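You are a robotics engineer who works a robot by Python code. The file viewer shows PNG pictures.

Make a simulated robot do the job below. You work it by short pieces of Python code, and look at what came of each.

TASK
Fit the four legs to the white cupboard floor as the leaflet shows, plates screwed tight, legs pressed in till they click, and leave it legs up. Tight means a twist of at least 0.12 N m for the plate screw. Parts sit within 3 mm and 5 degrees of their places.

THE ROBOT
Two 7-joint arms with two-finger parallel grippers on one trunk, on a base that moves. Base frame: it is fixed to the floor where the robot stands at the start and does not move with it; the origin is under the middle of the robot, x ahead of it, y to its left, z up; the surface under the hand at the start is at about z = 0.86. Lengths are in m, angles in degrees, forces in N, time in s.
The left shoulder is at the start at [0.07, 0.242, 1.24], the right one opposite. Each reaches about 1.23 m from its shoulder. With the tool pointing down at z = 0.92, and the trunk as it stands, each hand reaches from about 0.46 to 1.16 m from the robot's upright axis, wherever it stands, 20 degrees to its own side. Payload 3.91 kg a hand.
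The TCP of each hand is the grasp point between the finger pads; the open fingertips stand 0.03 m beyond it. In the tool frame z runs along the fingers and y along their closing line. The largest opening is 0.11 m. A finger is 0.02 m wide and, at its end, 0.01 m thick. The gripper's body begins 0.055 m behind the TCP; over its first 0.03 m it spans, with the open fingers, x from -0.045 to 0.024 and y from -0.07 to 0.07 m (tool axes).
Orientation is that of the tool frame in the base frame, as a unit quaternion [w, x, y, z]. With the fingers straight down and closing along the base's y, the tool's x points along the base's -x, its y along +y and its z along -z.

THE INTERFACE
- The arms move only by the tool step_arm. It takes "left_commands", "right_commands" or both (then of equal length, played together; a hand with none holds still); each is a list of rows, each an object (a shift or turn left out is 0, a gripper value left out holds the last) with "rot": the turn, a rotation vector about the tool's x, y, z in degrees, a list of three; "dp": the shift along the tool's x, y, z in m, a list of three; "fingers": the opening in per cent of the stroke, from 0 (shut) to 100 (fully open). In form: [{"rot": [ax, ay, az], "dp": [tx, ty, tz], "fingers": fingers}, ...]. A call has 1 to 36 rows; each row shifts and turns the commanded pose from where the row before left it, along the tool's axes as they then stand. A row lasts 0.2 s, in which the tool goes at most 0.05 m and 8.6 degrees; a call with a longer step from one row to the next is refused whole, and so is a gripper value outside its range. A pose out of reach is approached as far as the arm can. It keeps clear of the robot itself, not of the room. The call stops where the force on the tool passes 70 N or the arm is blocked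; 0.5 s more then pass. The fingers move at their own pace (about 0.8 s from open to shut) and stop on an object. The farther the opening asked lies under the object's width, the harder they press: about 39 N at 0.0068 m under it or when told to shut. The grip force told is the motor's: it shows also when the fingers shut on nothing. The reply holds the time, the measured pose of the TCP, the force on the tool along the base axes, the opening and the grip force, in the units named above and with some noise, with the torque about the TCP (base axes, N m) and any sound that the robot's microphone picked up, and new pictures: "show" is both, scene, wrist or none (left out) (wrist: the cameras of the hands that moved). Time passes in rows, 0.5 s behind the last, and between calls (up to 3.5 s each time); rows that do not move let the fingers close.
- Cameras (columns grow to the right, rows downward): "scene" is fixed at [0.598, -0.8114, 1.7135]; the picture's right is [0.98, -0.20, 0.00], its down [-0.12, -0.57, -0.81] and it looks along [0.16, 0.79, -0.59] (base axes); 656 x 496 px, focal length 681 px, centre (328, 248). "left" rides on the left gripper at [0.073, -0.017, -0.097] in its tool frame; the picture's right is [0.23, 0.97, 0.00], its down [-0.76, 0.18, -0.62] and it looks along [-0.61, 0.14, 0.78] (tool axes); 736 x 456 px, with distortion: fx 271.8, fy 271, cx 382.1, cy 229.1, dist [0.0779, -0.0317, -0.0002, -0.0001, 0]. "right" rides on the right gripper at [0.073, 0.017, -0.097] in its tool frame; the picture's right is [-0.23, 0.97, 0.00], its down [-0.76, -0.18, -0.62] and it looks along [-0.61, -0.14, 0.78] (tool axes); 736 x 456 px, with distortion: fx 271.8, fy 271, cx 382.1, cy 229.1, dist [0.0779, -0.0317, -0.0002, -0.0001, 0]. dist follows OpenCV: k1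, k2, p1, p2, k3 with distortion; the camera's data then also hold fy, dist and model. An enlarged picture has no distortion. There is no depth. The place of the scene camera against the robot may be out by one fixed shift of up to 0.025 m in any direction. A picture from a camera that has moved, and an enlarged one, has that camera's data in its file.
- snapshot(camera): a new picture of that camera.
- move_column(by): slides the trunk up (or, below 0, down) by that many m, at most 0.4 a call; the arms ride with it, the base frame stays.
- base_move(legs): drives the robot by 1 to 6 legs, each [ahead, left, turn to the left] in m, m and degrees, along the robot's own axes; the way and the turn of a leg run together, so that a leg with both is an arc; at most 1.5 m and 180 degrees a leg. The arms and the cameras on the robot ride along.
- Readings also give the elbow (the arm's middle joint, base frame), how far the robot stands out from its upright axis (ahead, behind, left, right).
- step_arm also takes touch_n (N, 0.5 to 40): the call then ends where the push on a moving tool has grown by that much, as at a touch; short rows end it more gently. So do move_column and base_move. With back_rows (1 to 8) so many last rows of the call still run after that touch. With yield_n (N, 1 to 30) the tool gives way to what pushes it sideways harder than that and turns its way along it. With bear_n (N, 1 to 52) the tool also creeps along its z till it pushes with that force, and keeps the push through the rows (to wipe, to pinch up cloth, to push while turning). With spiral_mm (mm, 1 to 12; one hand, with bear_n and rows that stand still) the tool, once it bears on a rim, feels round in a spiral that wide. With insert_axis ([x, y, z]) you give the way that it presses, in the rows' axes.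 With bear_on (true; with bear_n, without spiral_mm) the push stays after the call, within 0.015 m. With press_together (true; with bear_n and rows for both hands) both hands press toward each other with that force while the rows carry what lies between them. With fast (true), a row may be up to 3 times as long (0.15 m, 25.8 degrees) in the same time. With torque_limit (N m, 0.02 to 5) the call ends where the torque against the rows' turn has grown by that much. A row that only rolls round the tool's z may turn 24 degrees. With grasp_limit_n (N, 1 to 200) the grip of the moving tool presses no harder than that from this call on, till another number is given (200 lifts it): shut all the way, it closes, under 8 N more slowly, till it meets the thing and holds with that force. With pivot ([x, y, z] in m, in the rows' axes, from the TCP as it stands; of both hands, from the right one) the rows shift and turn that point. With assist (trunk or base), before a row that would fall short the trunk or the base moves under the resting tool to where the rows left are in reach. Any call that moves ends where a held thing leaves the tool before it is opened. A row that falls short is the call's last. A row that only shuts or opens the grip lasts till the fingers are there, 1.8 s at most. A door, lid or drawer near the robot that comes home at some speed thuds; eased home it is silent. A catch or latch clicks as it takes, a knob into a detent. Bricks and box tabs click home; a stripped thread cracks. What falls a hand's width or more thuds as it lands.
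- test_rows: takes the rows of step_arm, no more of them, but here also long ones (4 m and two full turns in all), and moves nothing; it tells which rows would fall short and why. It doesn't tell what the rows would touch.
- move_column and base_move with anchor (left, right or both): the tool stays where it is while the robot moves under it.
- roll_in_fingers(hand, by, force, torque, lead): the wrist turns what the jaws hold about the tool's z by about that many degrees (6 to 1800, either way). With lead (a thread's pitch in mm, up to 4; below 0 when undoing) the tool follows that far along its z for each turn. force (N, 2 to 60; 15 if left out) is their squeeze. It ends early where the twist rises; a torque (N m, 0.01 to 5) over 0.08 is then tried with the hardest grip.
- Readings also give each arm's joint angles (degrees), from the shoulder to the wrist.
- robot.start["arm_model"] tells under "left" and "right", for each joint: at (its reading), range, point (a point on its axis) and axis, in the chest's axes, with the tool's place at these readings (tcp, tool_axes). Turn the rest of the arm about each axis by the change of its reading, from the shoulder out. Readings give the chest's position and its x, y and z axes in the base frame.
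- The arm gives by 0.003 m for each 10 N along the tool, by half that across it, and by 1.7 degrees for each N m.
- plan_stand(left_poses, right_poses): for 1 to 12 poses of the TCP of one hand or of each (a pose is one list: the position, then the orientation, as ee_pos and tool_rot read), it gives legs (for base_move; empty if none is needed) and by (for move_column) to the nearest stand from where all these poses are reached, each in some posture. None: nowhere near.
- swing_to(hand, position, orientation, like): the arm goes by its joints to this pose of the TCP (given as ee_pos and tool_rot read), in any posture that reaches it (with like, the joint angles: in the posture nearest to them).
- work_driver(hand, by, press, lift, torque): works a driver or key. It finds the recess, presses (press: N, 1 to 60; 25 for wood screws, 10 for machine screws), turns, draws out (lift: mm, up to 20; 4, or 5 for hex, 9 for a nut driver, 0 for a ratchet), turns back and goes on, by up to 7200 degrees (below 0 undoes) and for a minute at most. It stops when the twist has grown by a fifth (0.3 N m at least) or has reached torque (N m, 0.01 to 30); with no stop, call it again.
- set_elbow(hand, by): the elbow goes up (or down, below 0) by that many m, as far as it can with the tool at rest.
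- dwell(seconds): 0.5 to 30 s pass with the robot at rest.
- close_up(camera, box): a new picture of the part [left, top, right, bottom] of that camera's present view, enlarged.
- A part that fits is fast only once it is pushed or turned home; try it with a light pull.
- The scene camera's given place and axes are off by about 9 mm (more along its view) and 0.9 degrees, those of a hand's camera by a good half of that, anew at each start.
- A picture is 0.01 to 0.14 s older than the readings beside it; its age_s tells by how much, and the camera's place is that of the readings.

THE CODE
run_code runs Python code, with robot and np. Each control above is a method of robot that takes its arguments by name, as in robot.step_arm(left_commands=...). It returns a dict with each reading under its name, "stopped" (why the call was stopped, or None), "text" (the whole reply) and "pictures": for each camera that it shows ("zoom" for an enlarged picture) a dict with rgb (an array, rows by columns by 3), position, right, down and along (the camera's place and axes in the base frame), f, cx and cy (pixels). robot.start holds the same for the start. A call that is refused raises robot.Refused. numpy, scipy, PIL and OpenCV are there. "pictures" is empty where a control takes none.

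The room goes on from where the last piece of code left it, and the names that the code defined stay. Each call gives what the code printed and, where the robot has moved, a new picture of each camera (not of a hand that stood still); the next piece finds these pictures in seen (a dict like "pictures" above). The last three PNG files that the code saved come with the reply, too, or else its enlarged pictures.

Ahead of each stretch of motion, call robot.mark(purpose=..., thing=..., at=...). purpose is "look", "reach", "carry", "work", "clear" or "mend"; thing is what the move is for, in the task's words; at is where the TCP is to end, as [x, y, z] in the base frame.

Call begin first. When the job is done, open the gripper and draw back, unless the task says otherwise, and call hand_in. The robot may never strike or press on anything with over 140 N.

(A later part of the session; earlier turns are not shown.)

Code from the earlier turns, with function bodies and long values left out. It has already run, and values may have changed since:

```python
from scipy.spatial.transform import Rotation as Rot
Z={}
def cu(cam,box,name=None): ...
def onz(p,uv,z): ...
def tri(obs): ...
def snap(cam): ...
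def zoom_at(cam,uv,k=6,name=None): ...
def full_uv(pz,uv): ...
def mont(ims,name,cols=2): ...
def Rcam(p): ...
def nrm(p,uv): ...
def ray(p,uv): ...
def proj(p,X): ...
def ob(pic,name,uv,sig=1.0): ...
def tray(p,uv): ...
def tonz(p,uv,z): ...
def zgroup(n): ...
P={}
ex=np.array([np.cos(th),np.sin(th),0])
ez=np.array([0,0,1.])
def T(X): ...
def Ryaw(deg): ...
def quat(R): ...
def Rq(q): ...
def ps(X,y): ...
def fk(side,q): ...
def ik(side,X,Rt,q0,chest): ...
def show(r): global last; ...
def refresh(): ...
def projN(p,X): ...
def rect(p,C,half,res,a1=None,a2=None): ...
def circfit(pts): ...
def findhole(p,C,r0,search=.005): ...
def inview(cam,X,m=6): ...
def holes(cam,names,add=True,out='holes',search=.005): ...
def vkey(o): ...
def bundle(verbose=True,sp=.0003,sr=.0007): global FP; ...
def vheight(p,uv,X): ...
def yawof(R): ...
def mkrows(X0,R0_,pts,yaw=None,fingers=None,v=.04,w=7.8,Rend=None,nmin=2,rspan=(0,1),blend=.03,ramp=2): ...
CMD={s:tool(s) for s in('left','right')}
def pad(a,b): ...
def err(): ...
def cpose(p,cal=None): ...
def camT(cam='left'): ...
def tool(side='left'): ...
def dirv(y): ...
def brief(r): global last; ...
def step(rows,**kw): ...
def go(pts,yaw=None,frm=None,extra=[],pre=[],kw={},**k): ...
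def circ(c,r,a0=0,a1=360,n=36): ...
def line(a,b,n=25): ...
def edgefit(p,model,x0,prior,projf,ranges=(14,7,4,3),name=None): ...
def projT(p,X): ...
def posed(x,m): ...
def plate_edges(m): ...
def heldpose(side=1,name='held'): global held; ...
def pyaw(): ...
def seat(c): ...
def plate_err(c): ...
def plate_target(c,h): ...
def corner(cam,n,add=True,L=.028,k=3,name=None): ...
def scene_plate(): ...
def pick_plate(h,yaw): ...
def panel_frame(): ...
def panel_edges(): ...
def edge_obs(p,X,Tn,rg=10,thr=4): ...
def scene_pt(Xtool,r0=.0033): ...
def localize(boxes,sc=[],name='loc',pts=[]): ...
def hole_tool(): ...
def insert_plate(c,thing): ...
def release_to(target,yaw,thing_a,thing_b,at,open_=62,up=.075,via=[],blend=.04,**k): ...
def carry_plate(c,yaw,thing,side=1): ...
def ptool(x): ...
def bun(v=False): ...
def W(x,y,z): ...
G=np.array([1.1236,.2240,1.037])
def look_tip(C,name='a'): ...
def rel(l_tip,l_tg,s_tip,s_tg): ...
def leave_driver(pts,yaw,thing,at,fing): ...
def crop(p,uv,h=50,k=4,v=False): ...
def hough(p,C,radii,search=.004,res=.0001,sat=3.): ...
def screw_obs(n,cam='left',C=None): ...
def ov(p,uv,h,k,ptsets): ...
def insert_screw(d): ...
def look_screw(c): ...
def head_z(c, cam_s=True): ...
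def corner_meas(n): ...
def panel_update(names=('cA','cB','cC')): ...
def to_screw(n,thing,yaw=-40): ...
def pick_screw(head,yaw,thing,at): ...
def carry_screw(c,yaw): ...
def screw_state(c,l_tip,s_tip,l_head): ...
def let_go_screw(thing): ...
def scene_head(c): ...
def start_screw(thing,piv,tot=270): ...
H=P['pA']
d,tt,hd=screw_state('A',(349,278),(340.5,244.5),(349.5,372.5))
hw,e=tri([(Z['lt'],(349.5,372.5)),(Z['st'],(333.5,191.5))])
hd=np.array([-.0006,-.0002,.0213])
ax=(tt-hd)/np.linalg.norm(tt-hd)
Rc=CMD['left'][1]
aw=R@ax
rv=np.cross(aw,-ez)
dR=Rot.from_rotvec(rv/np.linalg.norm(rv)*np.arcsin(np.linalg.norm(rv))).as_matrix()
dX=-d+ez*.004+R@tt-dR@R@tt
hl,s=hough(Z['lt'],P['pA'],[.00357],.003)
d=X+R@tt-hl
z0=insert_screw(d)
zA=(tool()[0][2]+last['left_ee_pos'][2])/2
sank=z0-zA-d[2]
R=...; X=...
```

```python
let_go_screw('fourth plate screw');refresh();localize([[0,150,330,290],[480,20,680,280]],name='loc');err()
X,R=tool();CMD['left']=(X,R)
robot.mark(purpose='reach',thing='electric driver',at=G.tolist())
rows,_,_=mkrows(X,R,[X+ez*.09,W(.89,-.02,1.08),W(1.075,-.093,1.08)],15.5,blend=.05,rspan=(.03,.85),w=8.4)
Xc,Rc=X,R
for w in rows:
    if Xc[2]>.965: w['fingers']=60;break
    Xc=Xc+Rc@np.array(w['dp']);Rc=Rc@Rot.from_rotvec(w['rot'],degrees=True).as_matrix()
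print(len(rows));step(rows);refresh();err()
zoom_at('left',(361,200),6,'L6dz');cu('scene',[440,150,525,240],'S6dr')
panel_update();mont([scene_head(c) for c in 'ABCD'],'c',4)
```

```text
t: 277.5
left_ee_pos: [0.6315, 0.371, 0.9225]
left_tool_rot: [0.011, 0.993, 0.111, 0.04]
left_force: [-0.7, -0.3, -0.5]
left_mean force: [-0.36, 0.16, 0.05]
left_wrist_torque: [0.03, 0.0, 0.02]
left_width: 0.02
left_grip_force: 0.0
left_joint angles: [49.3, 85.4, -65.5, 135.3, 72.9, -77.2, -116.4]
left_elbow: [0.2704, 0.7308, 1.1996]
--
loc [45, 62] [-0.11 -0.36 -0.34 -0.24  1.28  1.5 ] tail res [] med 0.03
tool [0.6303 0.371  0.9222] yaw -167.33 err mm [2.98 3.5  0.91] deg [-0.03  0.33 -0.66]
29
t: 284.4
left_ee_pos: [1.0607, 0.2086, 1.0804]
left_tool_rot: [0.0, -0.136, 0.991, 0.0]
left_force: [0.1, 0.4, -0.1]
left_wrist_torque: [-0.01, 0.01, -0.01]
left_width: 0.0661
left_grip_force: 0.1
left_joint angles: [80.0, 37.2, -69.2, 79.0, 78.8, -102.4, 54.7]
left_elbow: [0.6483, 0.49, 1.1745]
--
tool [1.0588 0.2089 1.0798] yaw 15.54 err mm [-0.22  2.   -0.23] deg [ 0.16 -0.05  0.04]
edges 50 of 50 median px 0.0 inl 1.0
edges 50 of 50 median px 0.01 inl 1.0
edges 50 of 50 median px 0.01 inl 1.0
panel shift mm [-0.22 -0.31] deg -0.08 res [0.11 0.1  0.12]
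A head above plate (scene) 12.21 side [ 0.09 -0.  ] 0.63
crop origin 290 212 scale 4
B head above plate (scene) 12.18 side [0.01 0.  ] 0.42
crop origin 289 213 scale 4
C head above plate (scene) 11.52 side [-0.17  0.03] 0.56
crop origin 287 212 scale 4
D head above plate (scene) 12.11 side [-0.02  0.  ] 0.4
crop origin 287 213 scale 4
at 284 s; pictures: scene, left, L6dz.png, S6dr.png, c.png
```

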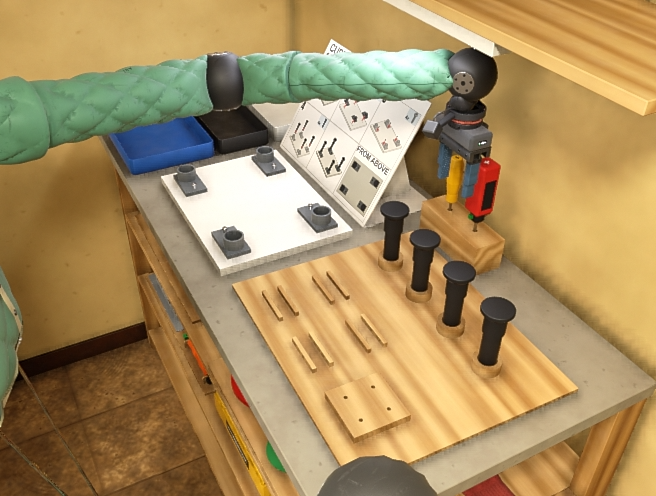

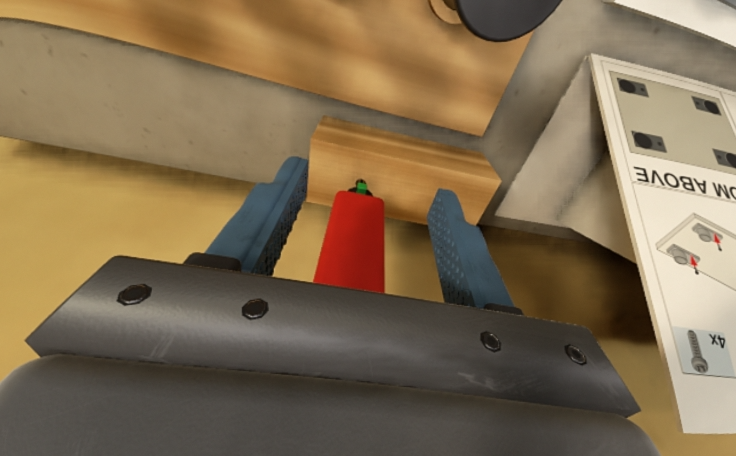

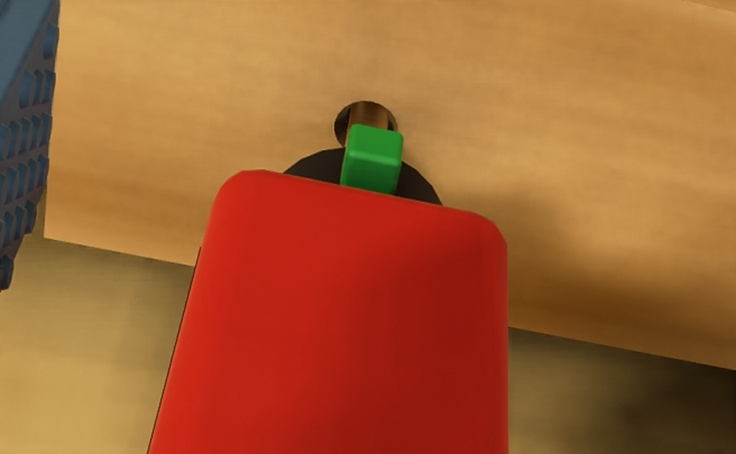

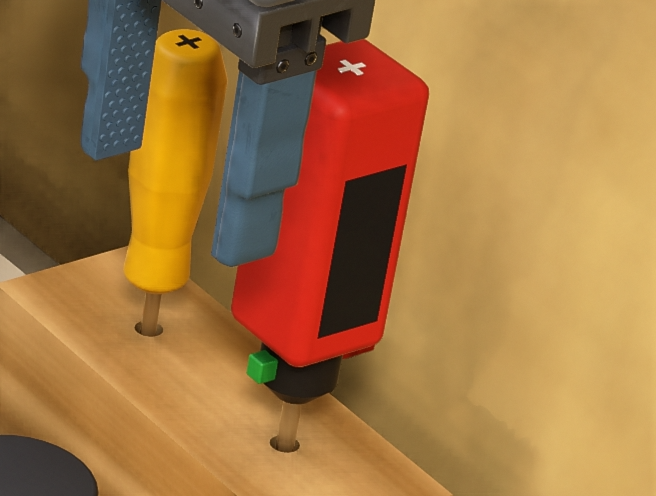

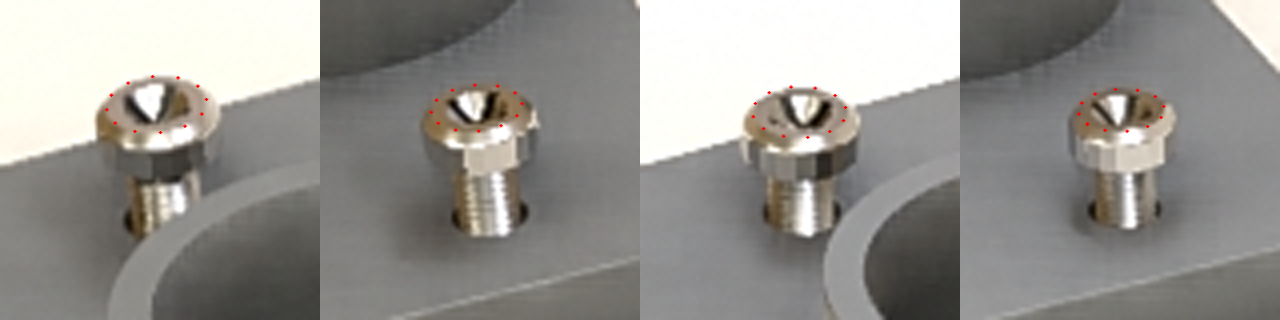

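```python
localize([],pts=[(Z['L6dz'],np.array([366,126.]),P['ehole'])]);err();X,R=tool()
G=np.array([1.1218,.2238,1.037])
go([G-ex*.012+ez*.02,G],15.5,frm=(X*.7+CMD['left'][0]*.3,CMD['left'][1]),v=.02,blend=.02,extra=[{},{'fingers':0}],kw=dict(grasp_limit_n=200))
GRIPD=CMD['left']
if .039<last['left_width']<.044 and not last['stopped']:
    robot.mark(purpose='carry',thing='electric driver',at=(P['pC']+ez*.187).tolist())
    go([G+ez*.072],v=.02)
    refresh();err();look_tip(P['ehole'],'b');OUTD=CMD['left']
```

```text
loc [] [-0.38  0.18 -0.13  1.17 -0.36 -1.13] tail res [-0.1 -0.1] med 0.31
tool [1.0589 0.2085 1.0799] yaw 15.58 err mm [-0.06  1.59 -0.11] deg [ 0.08 -0.02  0.08]
t: 287.0
left_ee_pos: [1.1212, 0.2257, 1.0371]
left_tool_rot: [0.0, -0.135, 0.991, 0.0]
left_force: [-0.9, -0.8, 0.7]
left_mean force: [-0.21, -0.08, 0.54]
left_wrist_torque: [-0.05, 0.09, 0.02]
left_width: 0.0418
left_grip_force: 39.3
left_joint angles: [79.8, 32.4, -70.8, 66.1, 76.3, -98.3, 46.7]
left_elbow: [0.672, 0.4537, 1.1698]
--
t: 288.6
left_ee_pos: [1.1219, 0.2246, 1.1098]
left_tool_rot: [0.001, -0.136, 0.991, 0.001]
left_force: [-0.2, 0.0, -2.3]
left_wrist_torque: [0.04, 0.03, 0.0]
left_width: 0.0418
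left_grip_force: 39.0
left_joint angles: [84.1, 32.1, -70.2, 65.8, 78.0, -102.5, 46.9]
left_elbow: [0.6751, 0.4491, 1.2054]
--
tool [1.1214 0.2256 1.1101] yaw 15.59 err mm [-0.44  1.82  1.11] deg [ 0.25 -0.13  0.09]
at 289 s; pictures: scene, left, b.png
```

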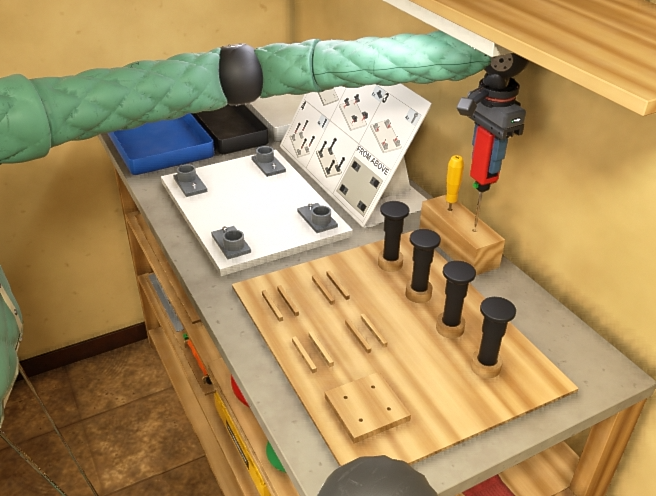

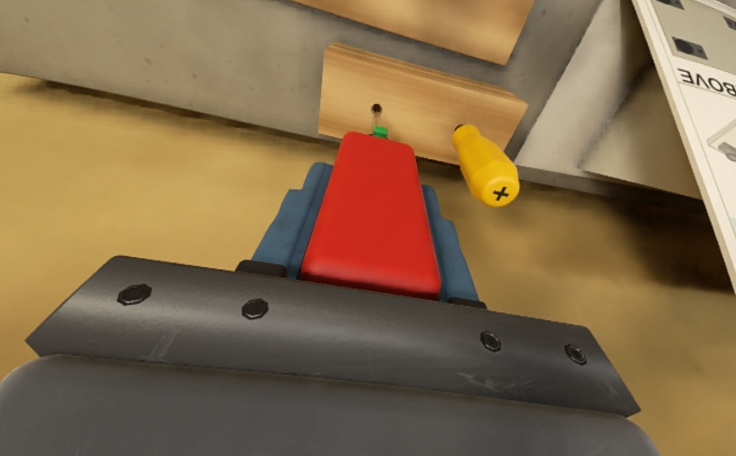

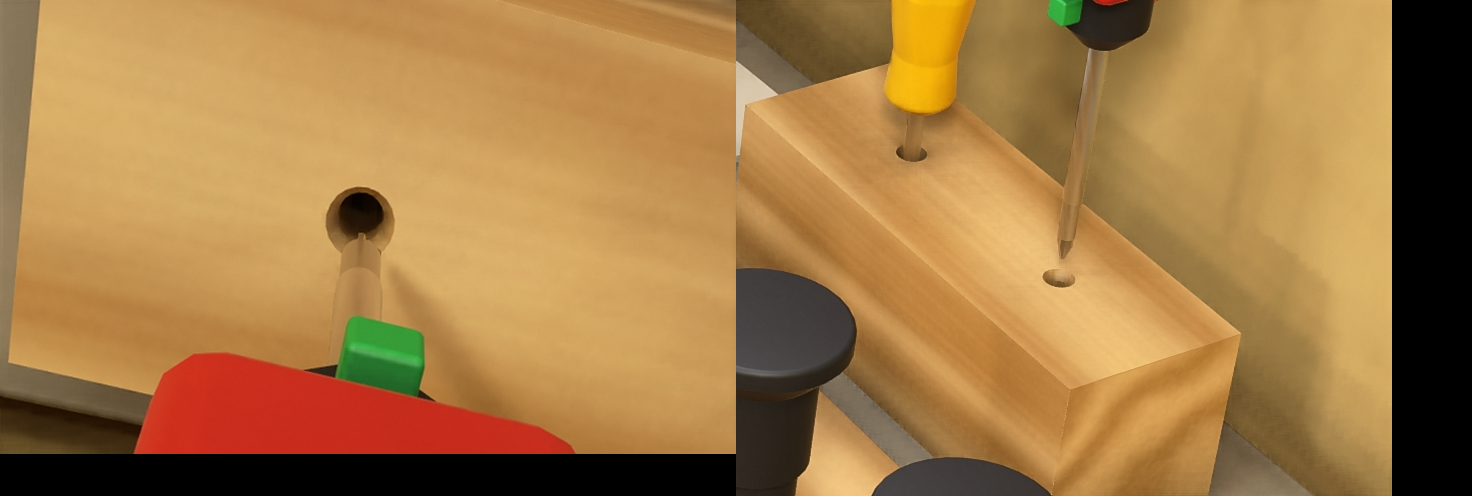

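```python
localize([],pts=[(Z['lt'],np.array([360.5,221.]),P['ehole'])]);err()
LT=(362,235);d=rel(LT,(360.5,221),(325.5,258.5),(322.5,278))
TIP=tonz(Z['lt'],LT,.1697);print(TIP)
HD={'A':.0122,'B':.0122,'C':.0115,'D':.0121}
def over_screw(c,via,yaw=15.5,frm=None):
    Xt=P['p'+c]+ez*(HD[c]+.006)-Ryaw(yaw)@TIP
    go(via+[Xt+ez*.035,Xt],yaw,blend=.03,frm=frm);refresh();err();look_tip(P['p'+c]+ez*.005)
X,R=tool()
over_screw('C',[W(1.06,-.06,1.112)],frm=((X+CMD['left'][0])/2,CMD['left'][1]))
```

```text
loc [] [-1.25 -0.71 -0.18  1.52 -0.81 -0.9 ] tail res [-0.2 -0.3] med 0.37
tool [1.1213 0.224  1.1097] yaw 15.6 err mm [-0.5   0.25  0.69] deg [ 0.15 -0.09  0.1 ]
tip-target mm [-0.11  0.28  7.8 ] target [1.1212 0.2235 0.9308] [0.0002 0.0002] [0.0001 0.0001] tip in tool [ 0.0006 -0.0006  0.1711]
[ 0.0012 -0.0005  0.1697]
t: 291.9
left_ee_pos: [0.8251, 0.4285, 1.0749]
left_tool_rot: [0.001, -0.136, 0.991, 0.001]
left_force: [-0.3, -1.1, -3.0]
left_wrist_torque: [-0.02, 0.08, -0.01]
left_width: 0.0418
left_grip_force: 38.8
left_joint angles: [71.5, 71.3, -64.4, 109.7, 86.8, -99.2, 52.3]
left_elbow: [0.3966, 0.6917, 1.1892]
--
tool [0.8232 0.4283 1.0744] yaw 15.48 err mm [-0.55  0.8  -0.87] deg [ 0.1  -0.14 -0.02]
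at 292 s; pictures: scene, left, a.png
```

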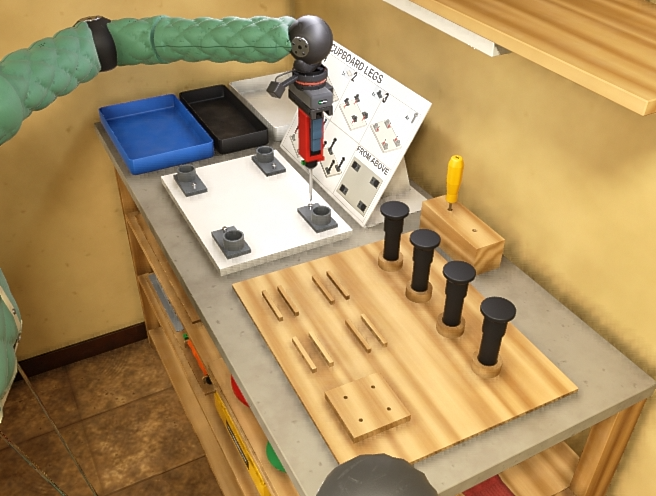

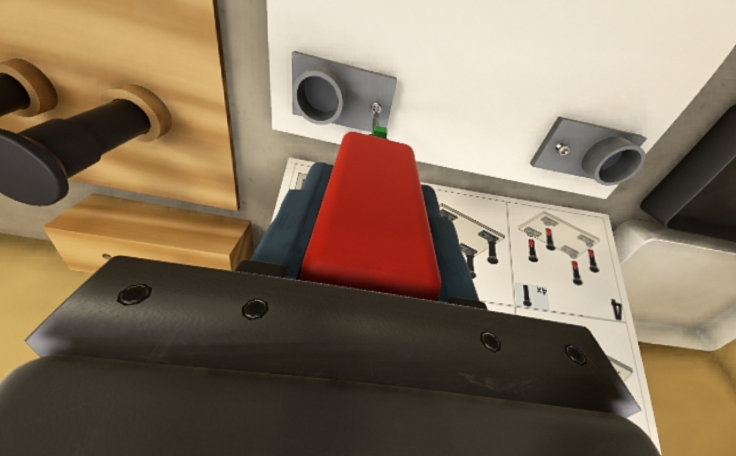

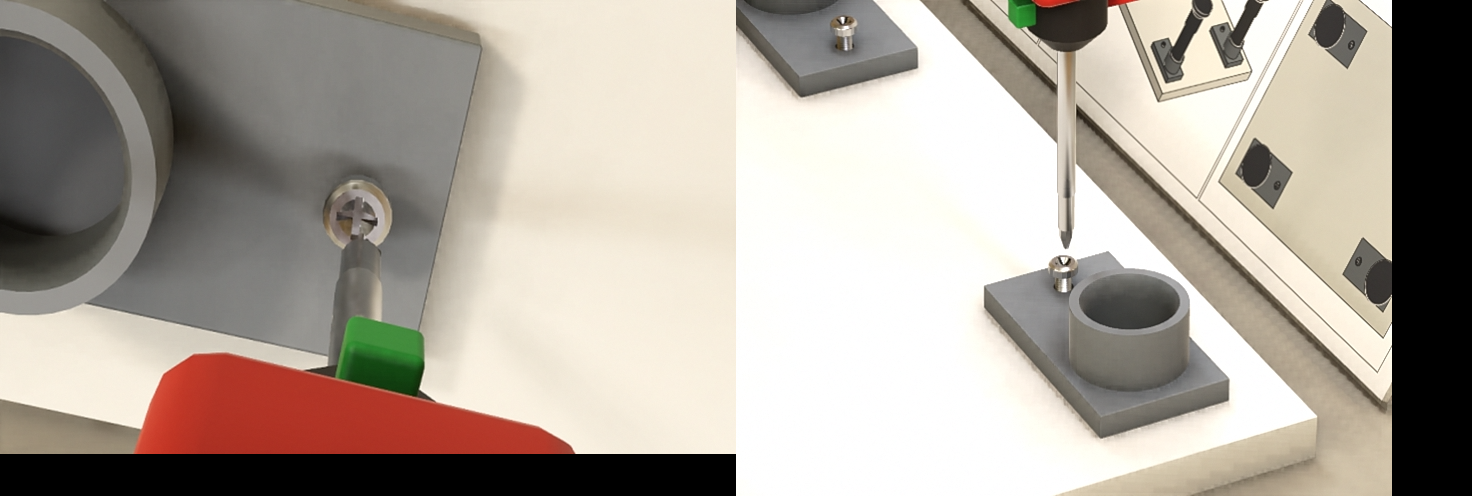

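```python
d=rel(LT,(357,218),(330,248),(327,262))
def drive(c,thing,d):
    robot.mark(purpose='work',thing=thing,at=(P['p'+c]+ez*.171).tolist())
    if np.hypot(*d[:2])>.0016: go([CMD['left'][0]-[d[0],d[1],d[2]-.004]],nmin=1)
    brief(robot.work_driver(hand='left',by=3600,press=14,lift=4,torque=0.25))
    refresh();err();look_tip(P['p'+c]+ez*.005)
drive('C','far right plate screw',d)
```

```text
tip-target mm [1.   1.32 4.98] target [0.8225 0.4266 0.899 ] [0.0007 0.0007] [0.0003 0.0003] tip in tool [ 0.0003 -0.0007  0.1705]
t: 292.5
left_ee_pos: [0.8235, 0.4269, 1.0751]
left_tool_rot: [0.001, -0.136, 0.991, 0.001]
left_force: [-0.2, 0.3, -3.4]
left_wrist_torque: [-0.02, 0.0, 0.03]
left_width: 0.0418
left_grip_force: 38.6
left_joint angles: [71.5, 71.2, -64.4, 109.9, 86.8, -99.1, 52.6]
left_elbow: [0.3997, 0.6925, 1.1882]
--
t: 311.9
left_ee_pos: [0.8255, 0.428, 1.0594]
left_tool_rot: [-0.005, -0.147, 0.989, -0.002]
left_force: [0.0, -0.2, -5.0]
left_wrist_torque: [-0.02, -0.02, 0.09]
left_width: 0.0418
left_grip_force: 38.5
left_joint angles: [70.1, 71.0, -64.3, 109.4, 86.5, -98.6, 53.6]
left_elbow: [0.3998, 0.6942, 1.183]
heard: click
turned: 0.0
stopped: the twist has grown
--
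tool [0.8235 0.4275 1.0591] yaw 16.97 err mm [  0.81   1.26 -15.24] deg [-0.06  0.61  1.47]
at 312 s; pictures: scene, left, a.png
```

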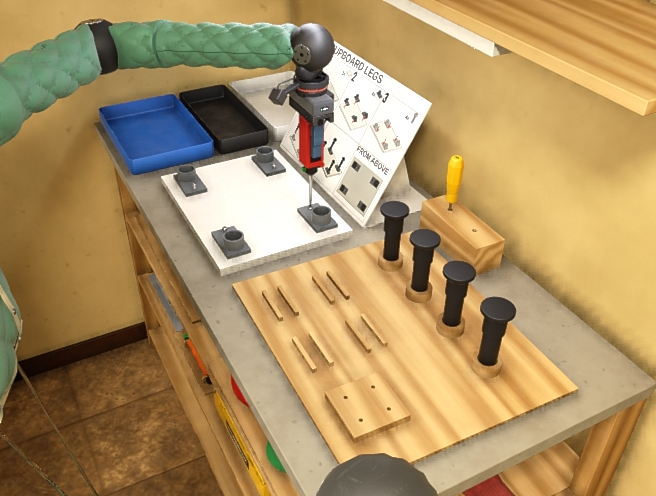

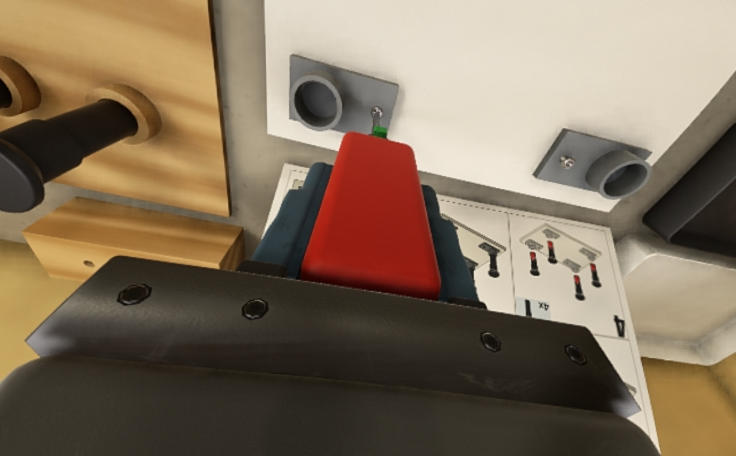

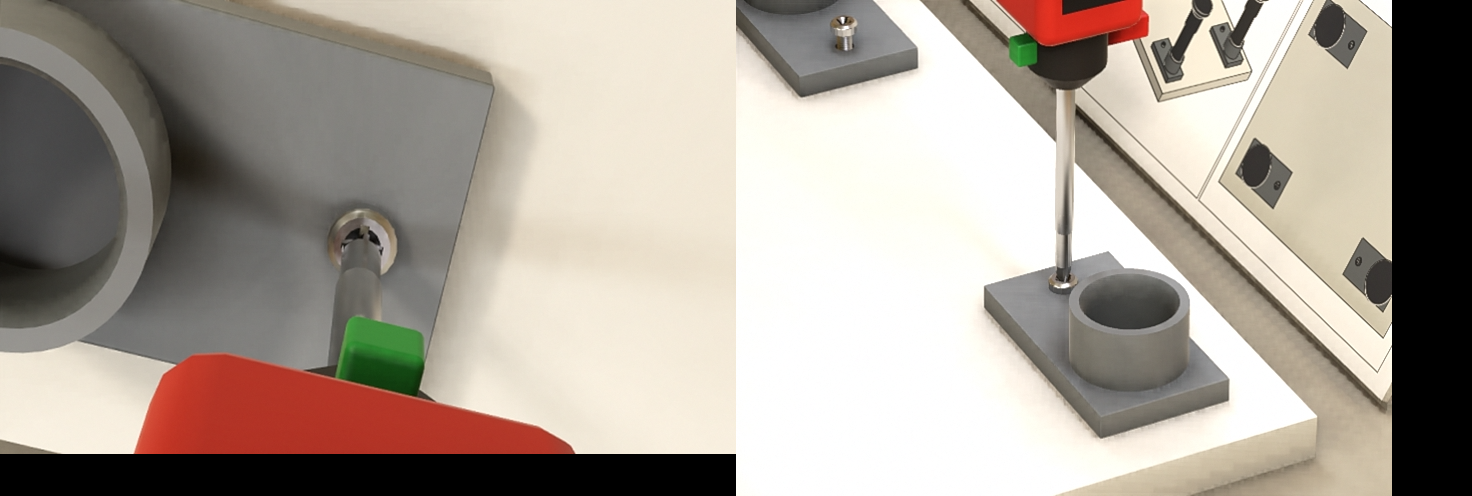

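```python
localize([[200,0,400,150],[420,120,736,240]]);X,R=tool();CMD['left']=(X,R)
step([{}]*9,bear_n=14)
```

```text
loc [56, 102] [-0.55  1.33 -0.54 -0.3  -1.23  0.78] tail res [] med 0.0
t: 313.9
left_ee_pos: [0.8253, 0.4266, 1.0614]
left_tool_rot: [-0.006, -0.155, 0.988, 0.002]
left_force: [0.4, 0.2, 11.1]
left_mean force: [-0.56, 0.33, 10.22]
left_wrist_torque: [0.11, 0.05, 0.48]
left_width: 0.0418
left_grip_force: 39.0
left_joint angles: [69.9, 70.8, -64.2, 109.2, 86.3, -98.8, 54.3]
left_elbow: [0.3995, 0.694, 1.1829]
heard: click
--
at 314 s; pictures: scene, loc.png
```

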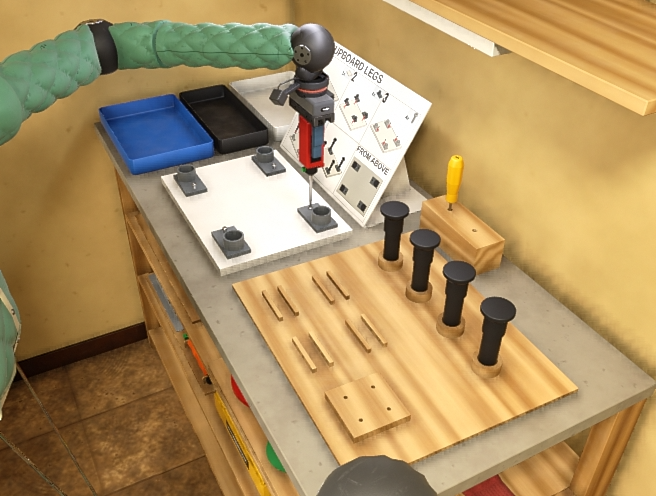

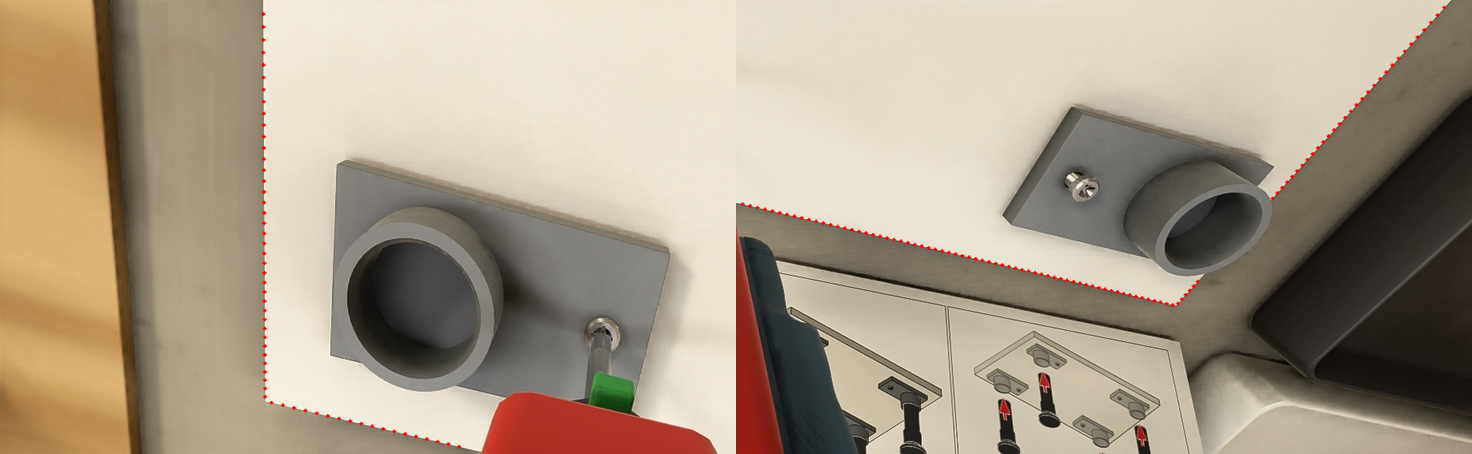

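```python
def lift_bit():
    X,R=CMD['left']
    step([{'dp':[0,0,-.003],'rot':[0,0,-.9]},{'dp':[0,0,-.002]},{'dp':[0,0,-.003]},{'dp':[0,0,-.005]}])
    X=(tool()[0]+np.array(last['left_ee_pos']))/2;R=Rot.from_matrix([tool()[1],Rq(last['left_tool_rot'])]).mean().as_matrix();CMD['left']=(X,R)
    assert last['left_force'][2]>-5.5
robot.mark(purpose='carry',thing='electric driver',at=(P['pD']+ez*.187).tolist())
lift_bit()
TIP=np.array([.0005,-.0006,.1705])
over_screw('D',[CMD['left'][0]+ez*.035])
```

```text
t: 315.2
left_ee_pos: [0.8256, 0.4283, 1.0637]
left_tool_rot: [-0.006, -0.156, 0.988, 0.002]
left_force: [0.6, -1.2, -12.9]
left_wrist_torque: [-0.04, -0.12, 0.16]
left_width: 0.0418
left_grip_force: 38.9
left_joint angles: [70.1, 71.0, -63.8, 109.7, 86.5, -99.1, 54.8]
left_elbow: [0.4016, 0.6972, 1.1835]
--
Traceback (most recent call last):
  File "code76", line 8, in <module>
    lift_bit()
    ~~~~~~~~^^
  File "code76", line 6, in lift_bit
    assert last['left_force'][2]>-5.5
           ^^^^^^^^^^^^^^^^^^^^^^^^^^
AssertionError
at 315 s; pictures: scene, left
```

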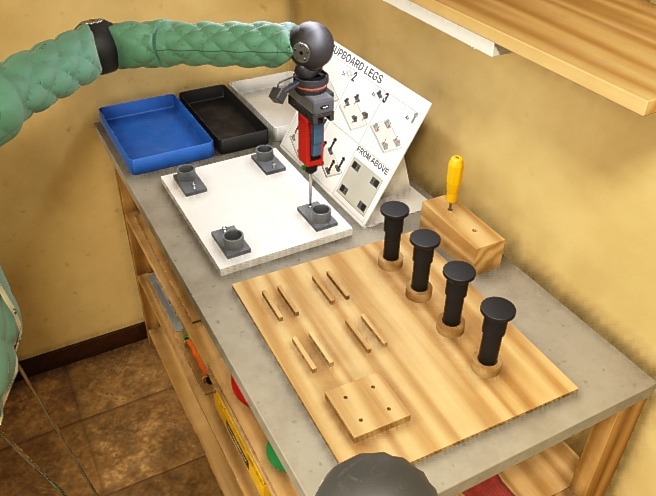

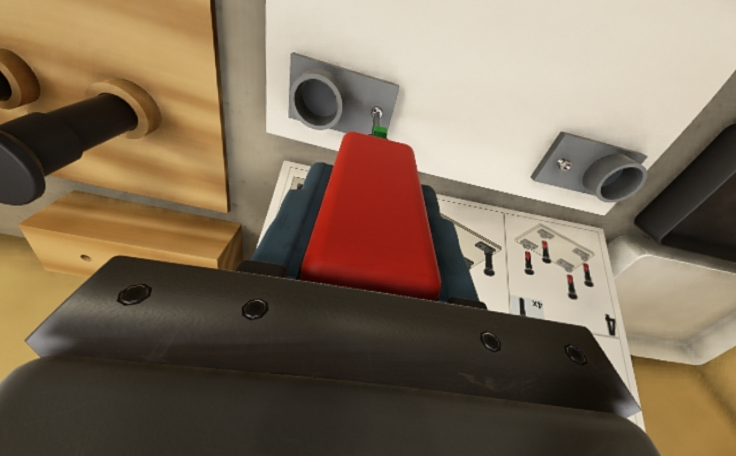

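```python
zoom_at('scene',inview('scene',P['pC']+ez*.017),6,'b')
robot.mark(purpose='mend',thing='electric driver',at=(CMD['left'][0]-ez*.003).tolist())
step([{'dp':[0,0,.002]},{'dp':[0,0,.002]},{'dp':[0,0,.002]},{'rot':[0,0,-.35]},{'rot':[0,0,-.35]},{},{}])
refresh();look_tip(P['pC']+ez*.005)
```

```text
t: 316.7
left_ee_pos: [0.8238, 0.4274, 1.0608]
left_tool_rot: [-0.004, -0.161, 0.987, -0.001]
left_force: [-0.1, -1.2, -6.8]
left_mean force: [0.56, -0.3, -5.65]
left_wrist_torque: [-0.06, -0.12, 0.04]
left_width: 0.0418
left_grip_force: 39.2
left_joint angles: [69.7, 71.1, -63.8, 109.6, 86.4, -98.5, 55.2]
left_elbow: [0.399, 0.6925, 1.1848]
--
at 317 s; pictures: scene, left, b.png, a.png
```

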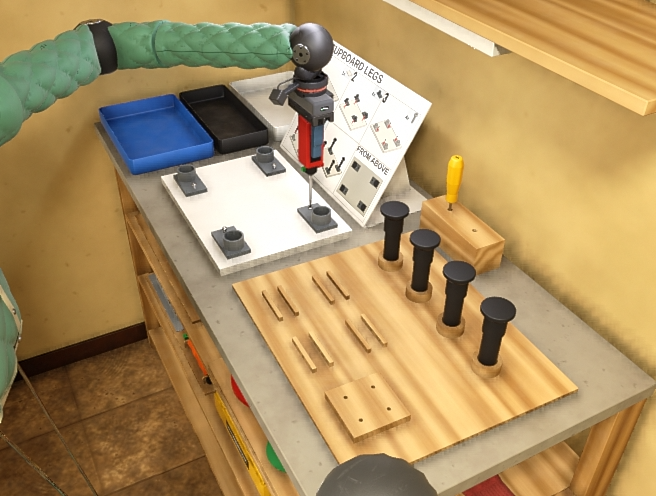

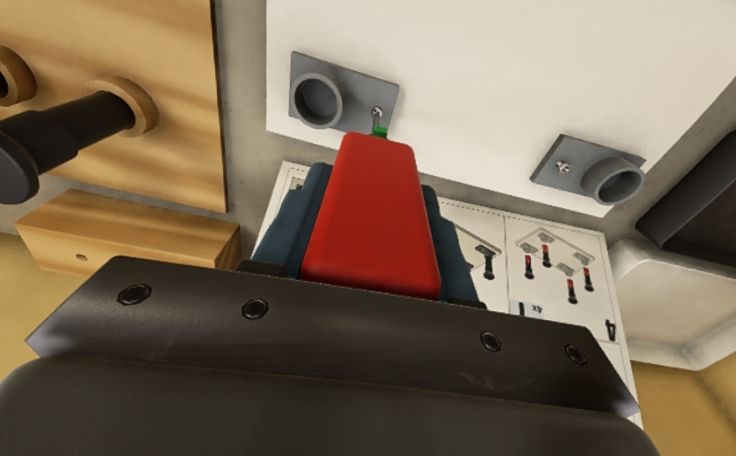

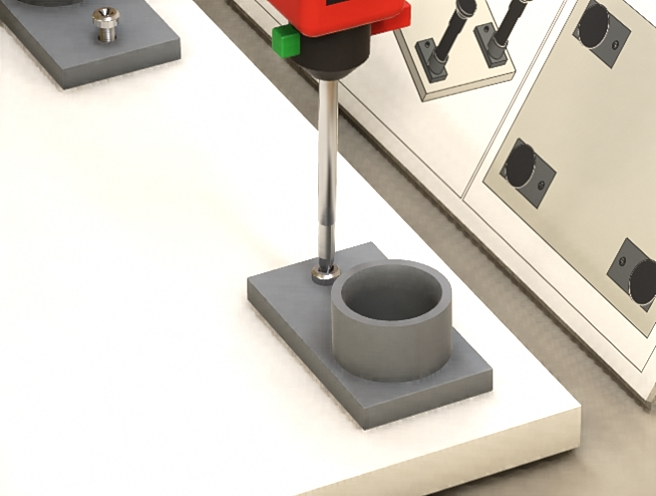

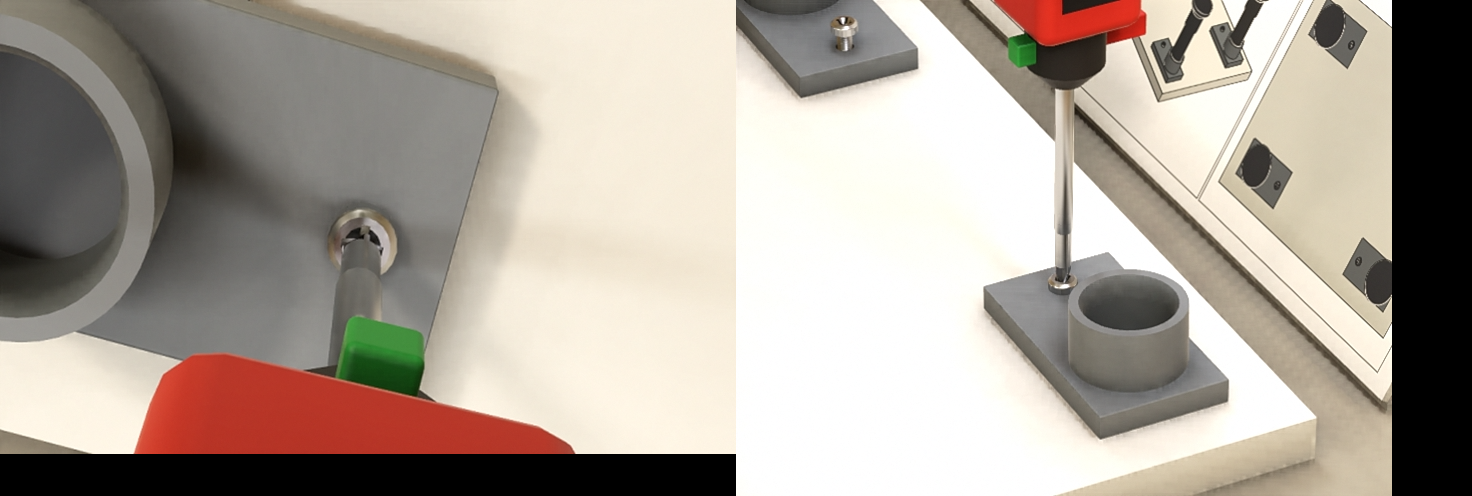

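```python
step([{'rot':[0,0,-.2]}]*4+[{'dp':[0,0,-.0007],'rot':[0,0,-.1]}]*3+[{'dp':[0,0,-.0015]}]*4,touch_n=4)
refresh();look_tip(P['pC']+ez*.005)
```

```text
t: 319.2
left_ee_pos: [0.8243, 0.4279, 1.0687]
left_tool_rot: [-0.006, -0.17, 0.985, -0.001]
left_force: [0.3, 0.4, -3.9]
left_wrist_torque: [-0.02, -0.01, 0.02]
left_width: 0.0418
left_grip_force: 39.3
left_joint angles: [70.1, 71.0, -63.4, 109.4, 86.9, -99.4, 56.2]
left_elbow: [0.4003, 0.6922, 1.1851]
--
at 319 s; pictures: scene, left, a.png
```

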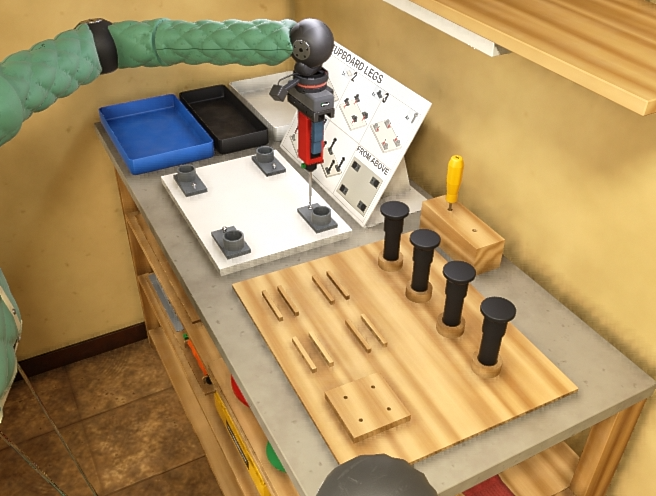

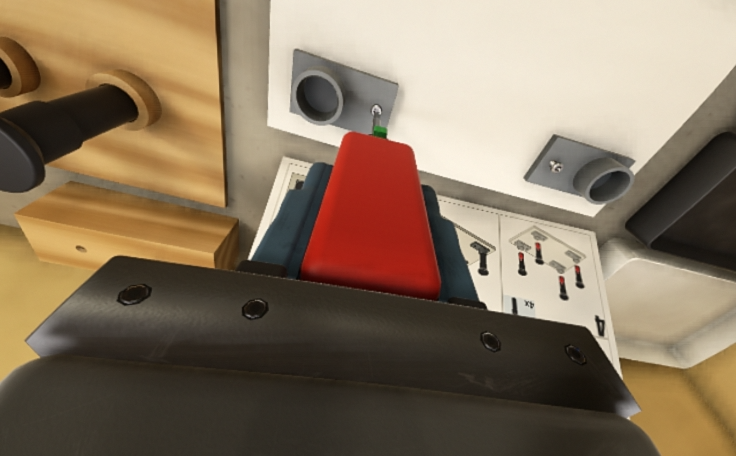

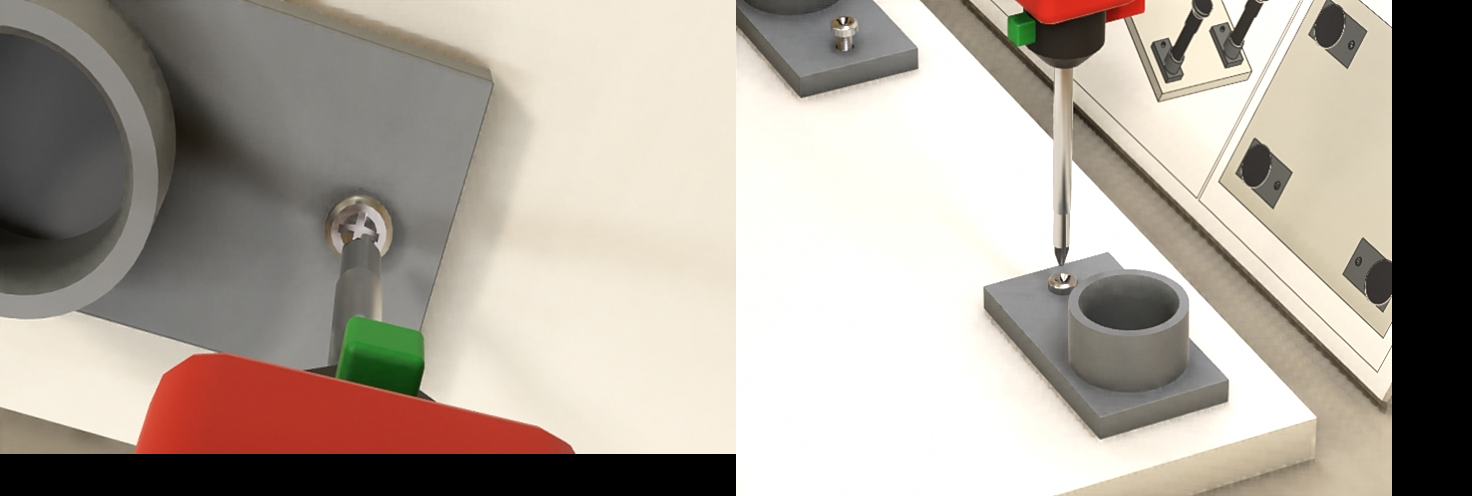

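```python
panel_update();localize([[200,0,400,150],[420,120,736,240]]);X,R=tool();CMD['left']=(X,R);print(X,yawof(R))
TIP=np.array([.0005,-.0006,.1702])
robot.mark(purpose='carry',thing='electric driver',at=(P['pD']+ez*.188).tolist())
over_screw('D',[CMD['left'][0]+ez*.035],yaw=19.5)
```

```text
edges 50 of 50 median px 0.0 inl 1.0
edges 50 of 50 median px 0.01 inl 1.0
edges 50 of 50 median px 0.0 inl 1.0
panel shift mm [-0.41 -0.51] deg -0.16 res [0.13 0.13 0.16]
loc [58, 108] [-0.14  0.31 -0.07 -0.17  0.64  1.72] tail res [] med 0.02
[0.8238 0.4277 1.0691] 19.456408615720697
t: 321.7
left_ee_pos: [0.77, 0.616, 1.0773]
left_tool_rot: [0.001, -0.17, 0.985, 0.003]
left_force: [-0.4, 0.1, -3.0]
left_wrist_torque: [0.01, 0.02, 0.02]
left_width: 0.0418
left_grip_force: 39.2
left_joint angles: [65.7, 85.2, -60.5, 103.5, 88.9, -95.3, 37.2]
left_elbow: [0.2781, 0.73, 1.2241]
--
tool [0.7667 0.6138 1.0763] yaw 19.49 err mm [-1.43 -1.33 -0.11] deg [ 0.39 -0.09 -0.01]
at 322 s; pictures: scene, left, loc.png, a.png
```

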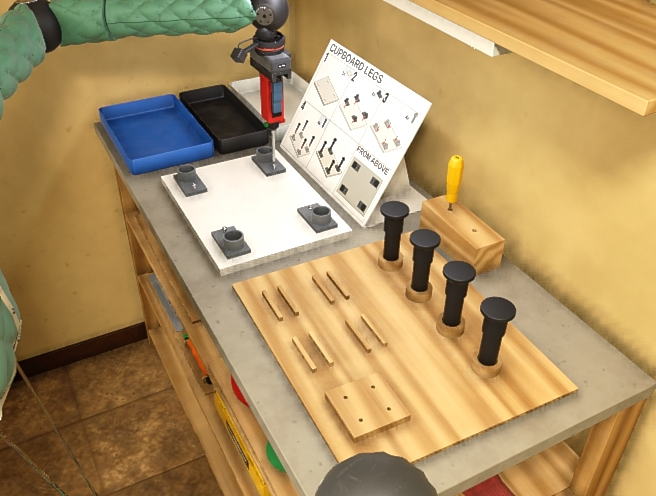

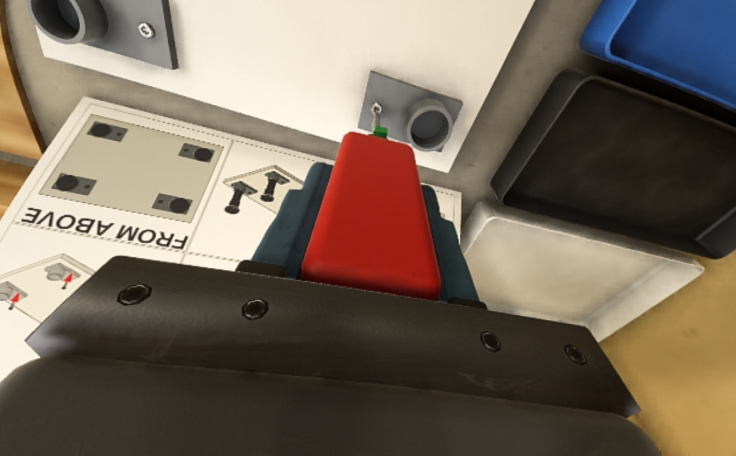

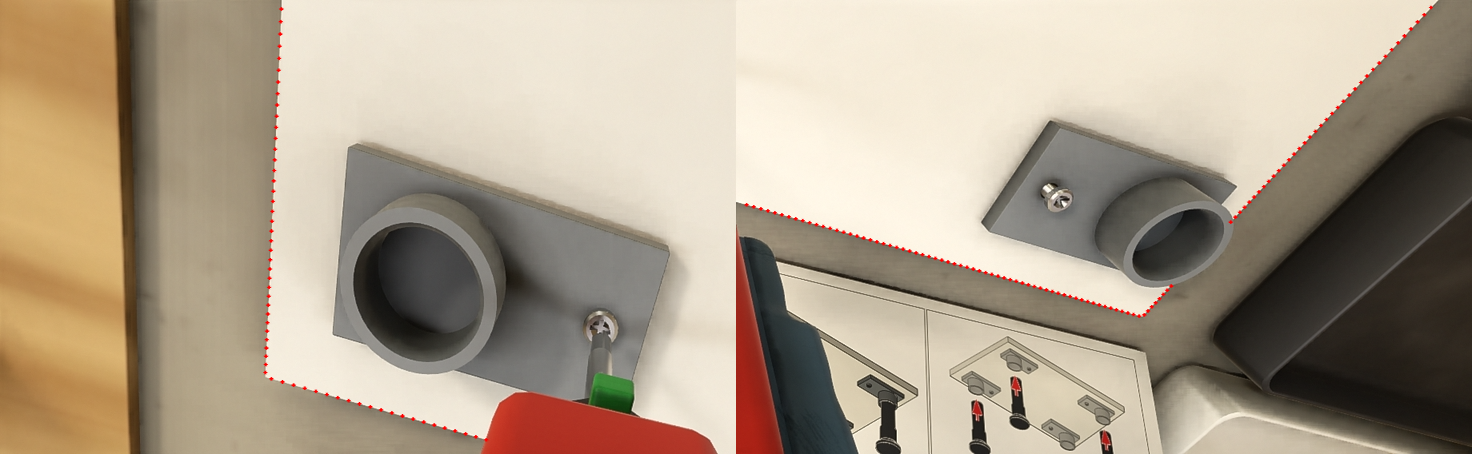

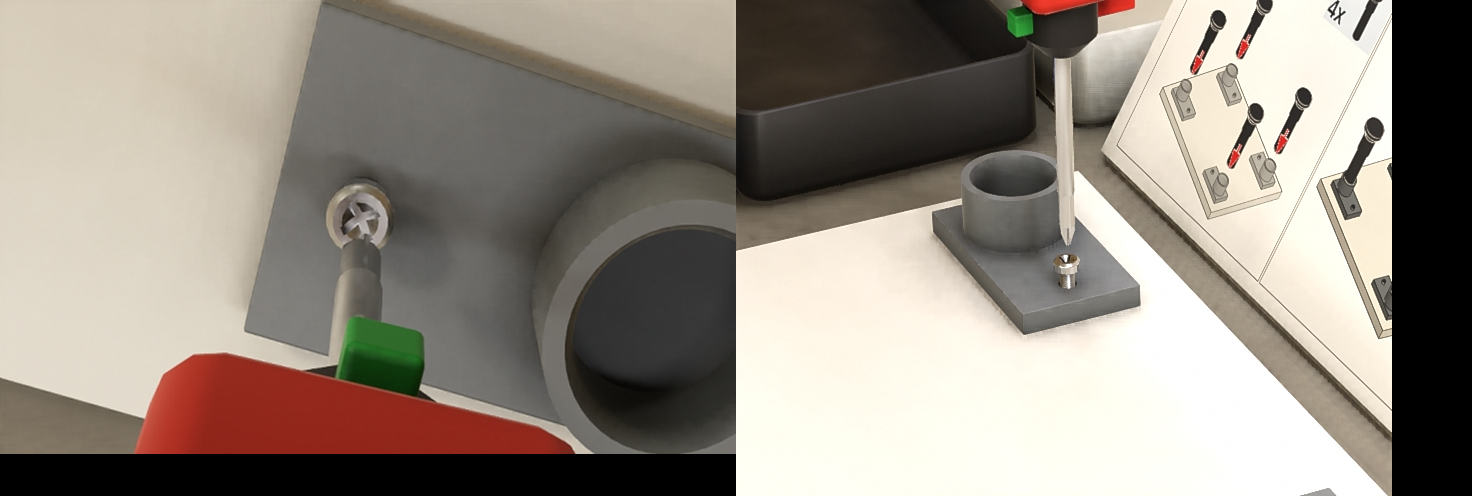

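```python
LT=(362,236)
def aim(c,l_tg,s_tip,s_tg):
    localize([],pts=[(Z['lt'],np.array(l_tg,float),onz(Z['st'],s_tg,P['p'+c][2]+HD[c]))]);return rel(LT,l_tg,s_tip,s_tg)
def drive(c,thing,d,n=26):
    robot.mark(purpose='work',thing=thing,at=(P['p'+c]+ez*.172).tolist())
    R=CMD['left'][1]
    step([{'dp':(R.T@np.array([-d[0],-d[1],0])).tolist()}]+[{}]*n,bear_n=14)
    refresh();look_tip(P['p'+c]+ez*.005)
d=aim('D',(360.5,220),(332,244.5),(330.5,260))
if np.hypot(*d[:2])<.0015: drive('D','far left plate screw',d)
```

```text
loc [] [-1.32  1.44  0.14  0.25  0.04 -0.73] tail res [-0.2 -0. ] med 0.3
tip-target mm [0.62 0.6  6.58] target [0.7677 0.6132 0.9002] [0.0003 0.0003] [0. 0.] tip in tool [ 0.0005 -0.0005  0.1703]
t: 327.3
left_ee_pos: [0.7685, 0.615, 1.0595]
left_tool_rot: [-0.002, -0.179, 0.984, 0.0]
left_force: [-0.7, -0.9, 12.0]
left_mean force: [-0.46, -0.11, 8.31]
left_wrist_torque: [0.02, 0.11, 0.59]
left_width: 0.0418
left_grip_force: 39.1
left_joint angles: [64.2, 85.3, -60.9, 103.2, 88.7, -93.6, 38.0]
left_elbow: [0.2782, 0.729, 1.2223]
heard: click
--
at 327 s; pictures: scene, left, a.png
```

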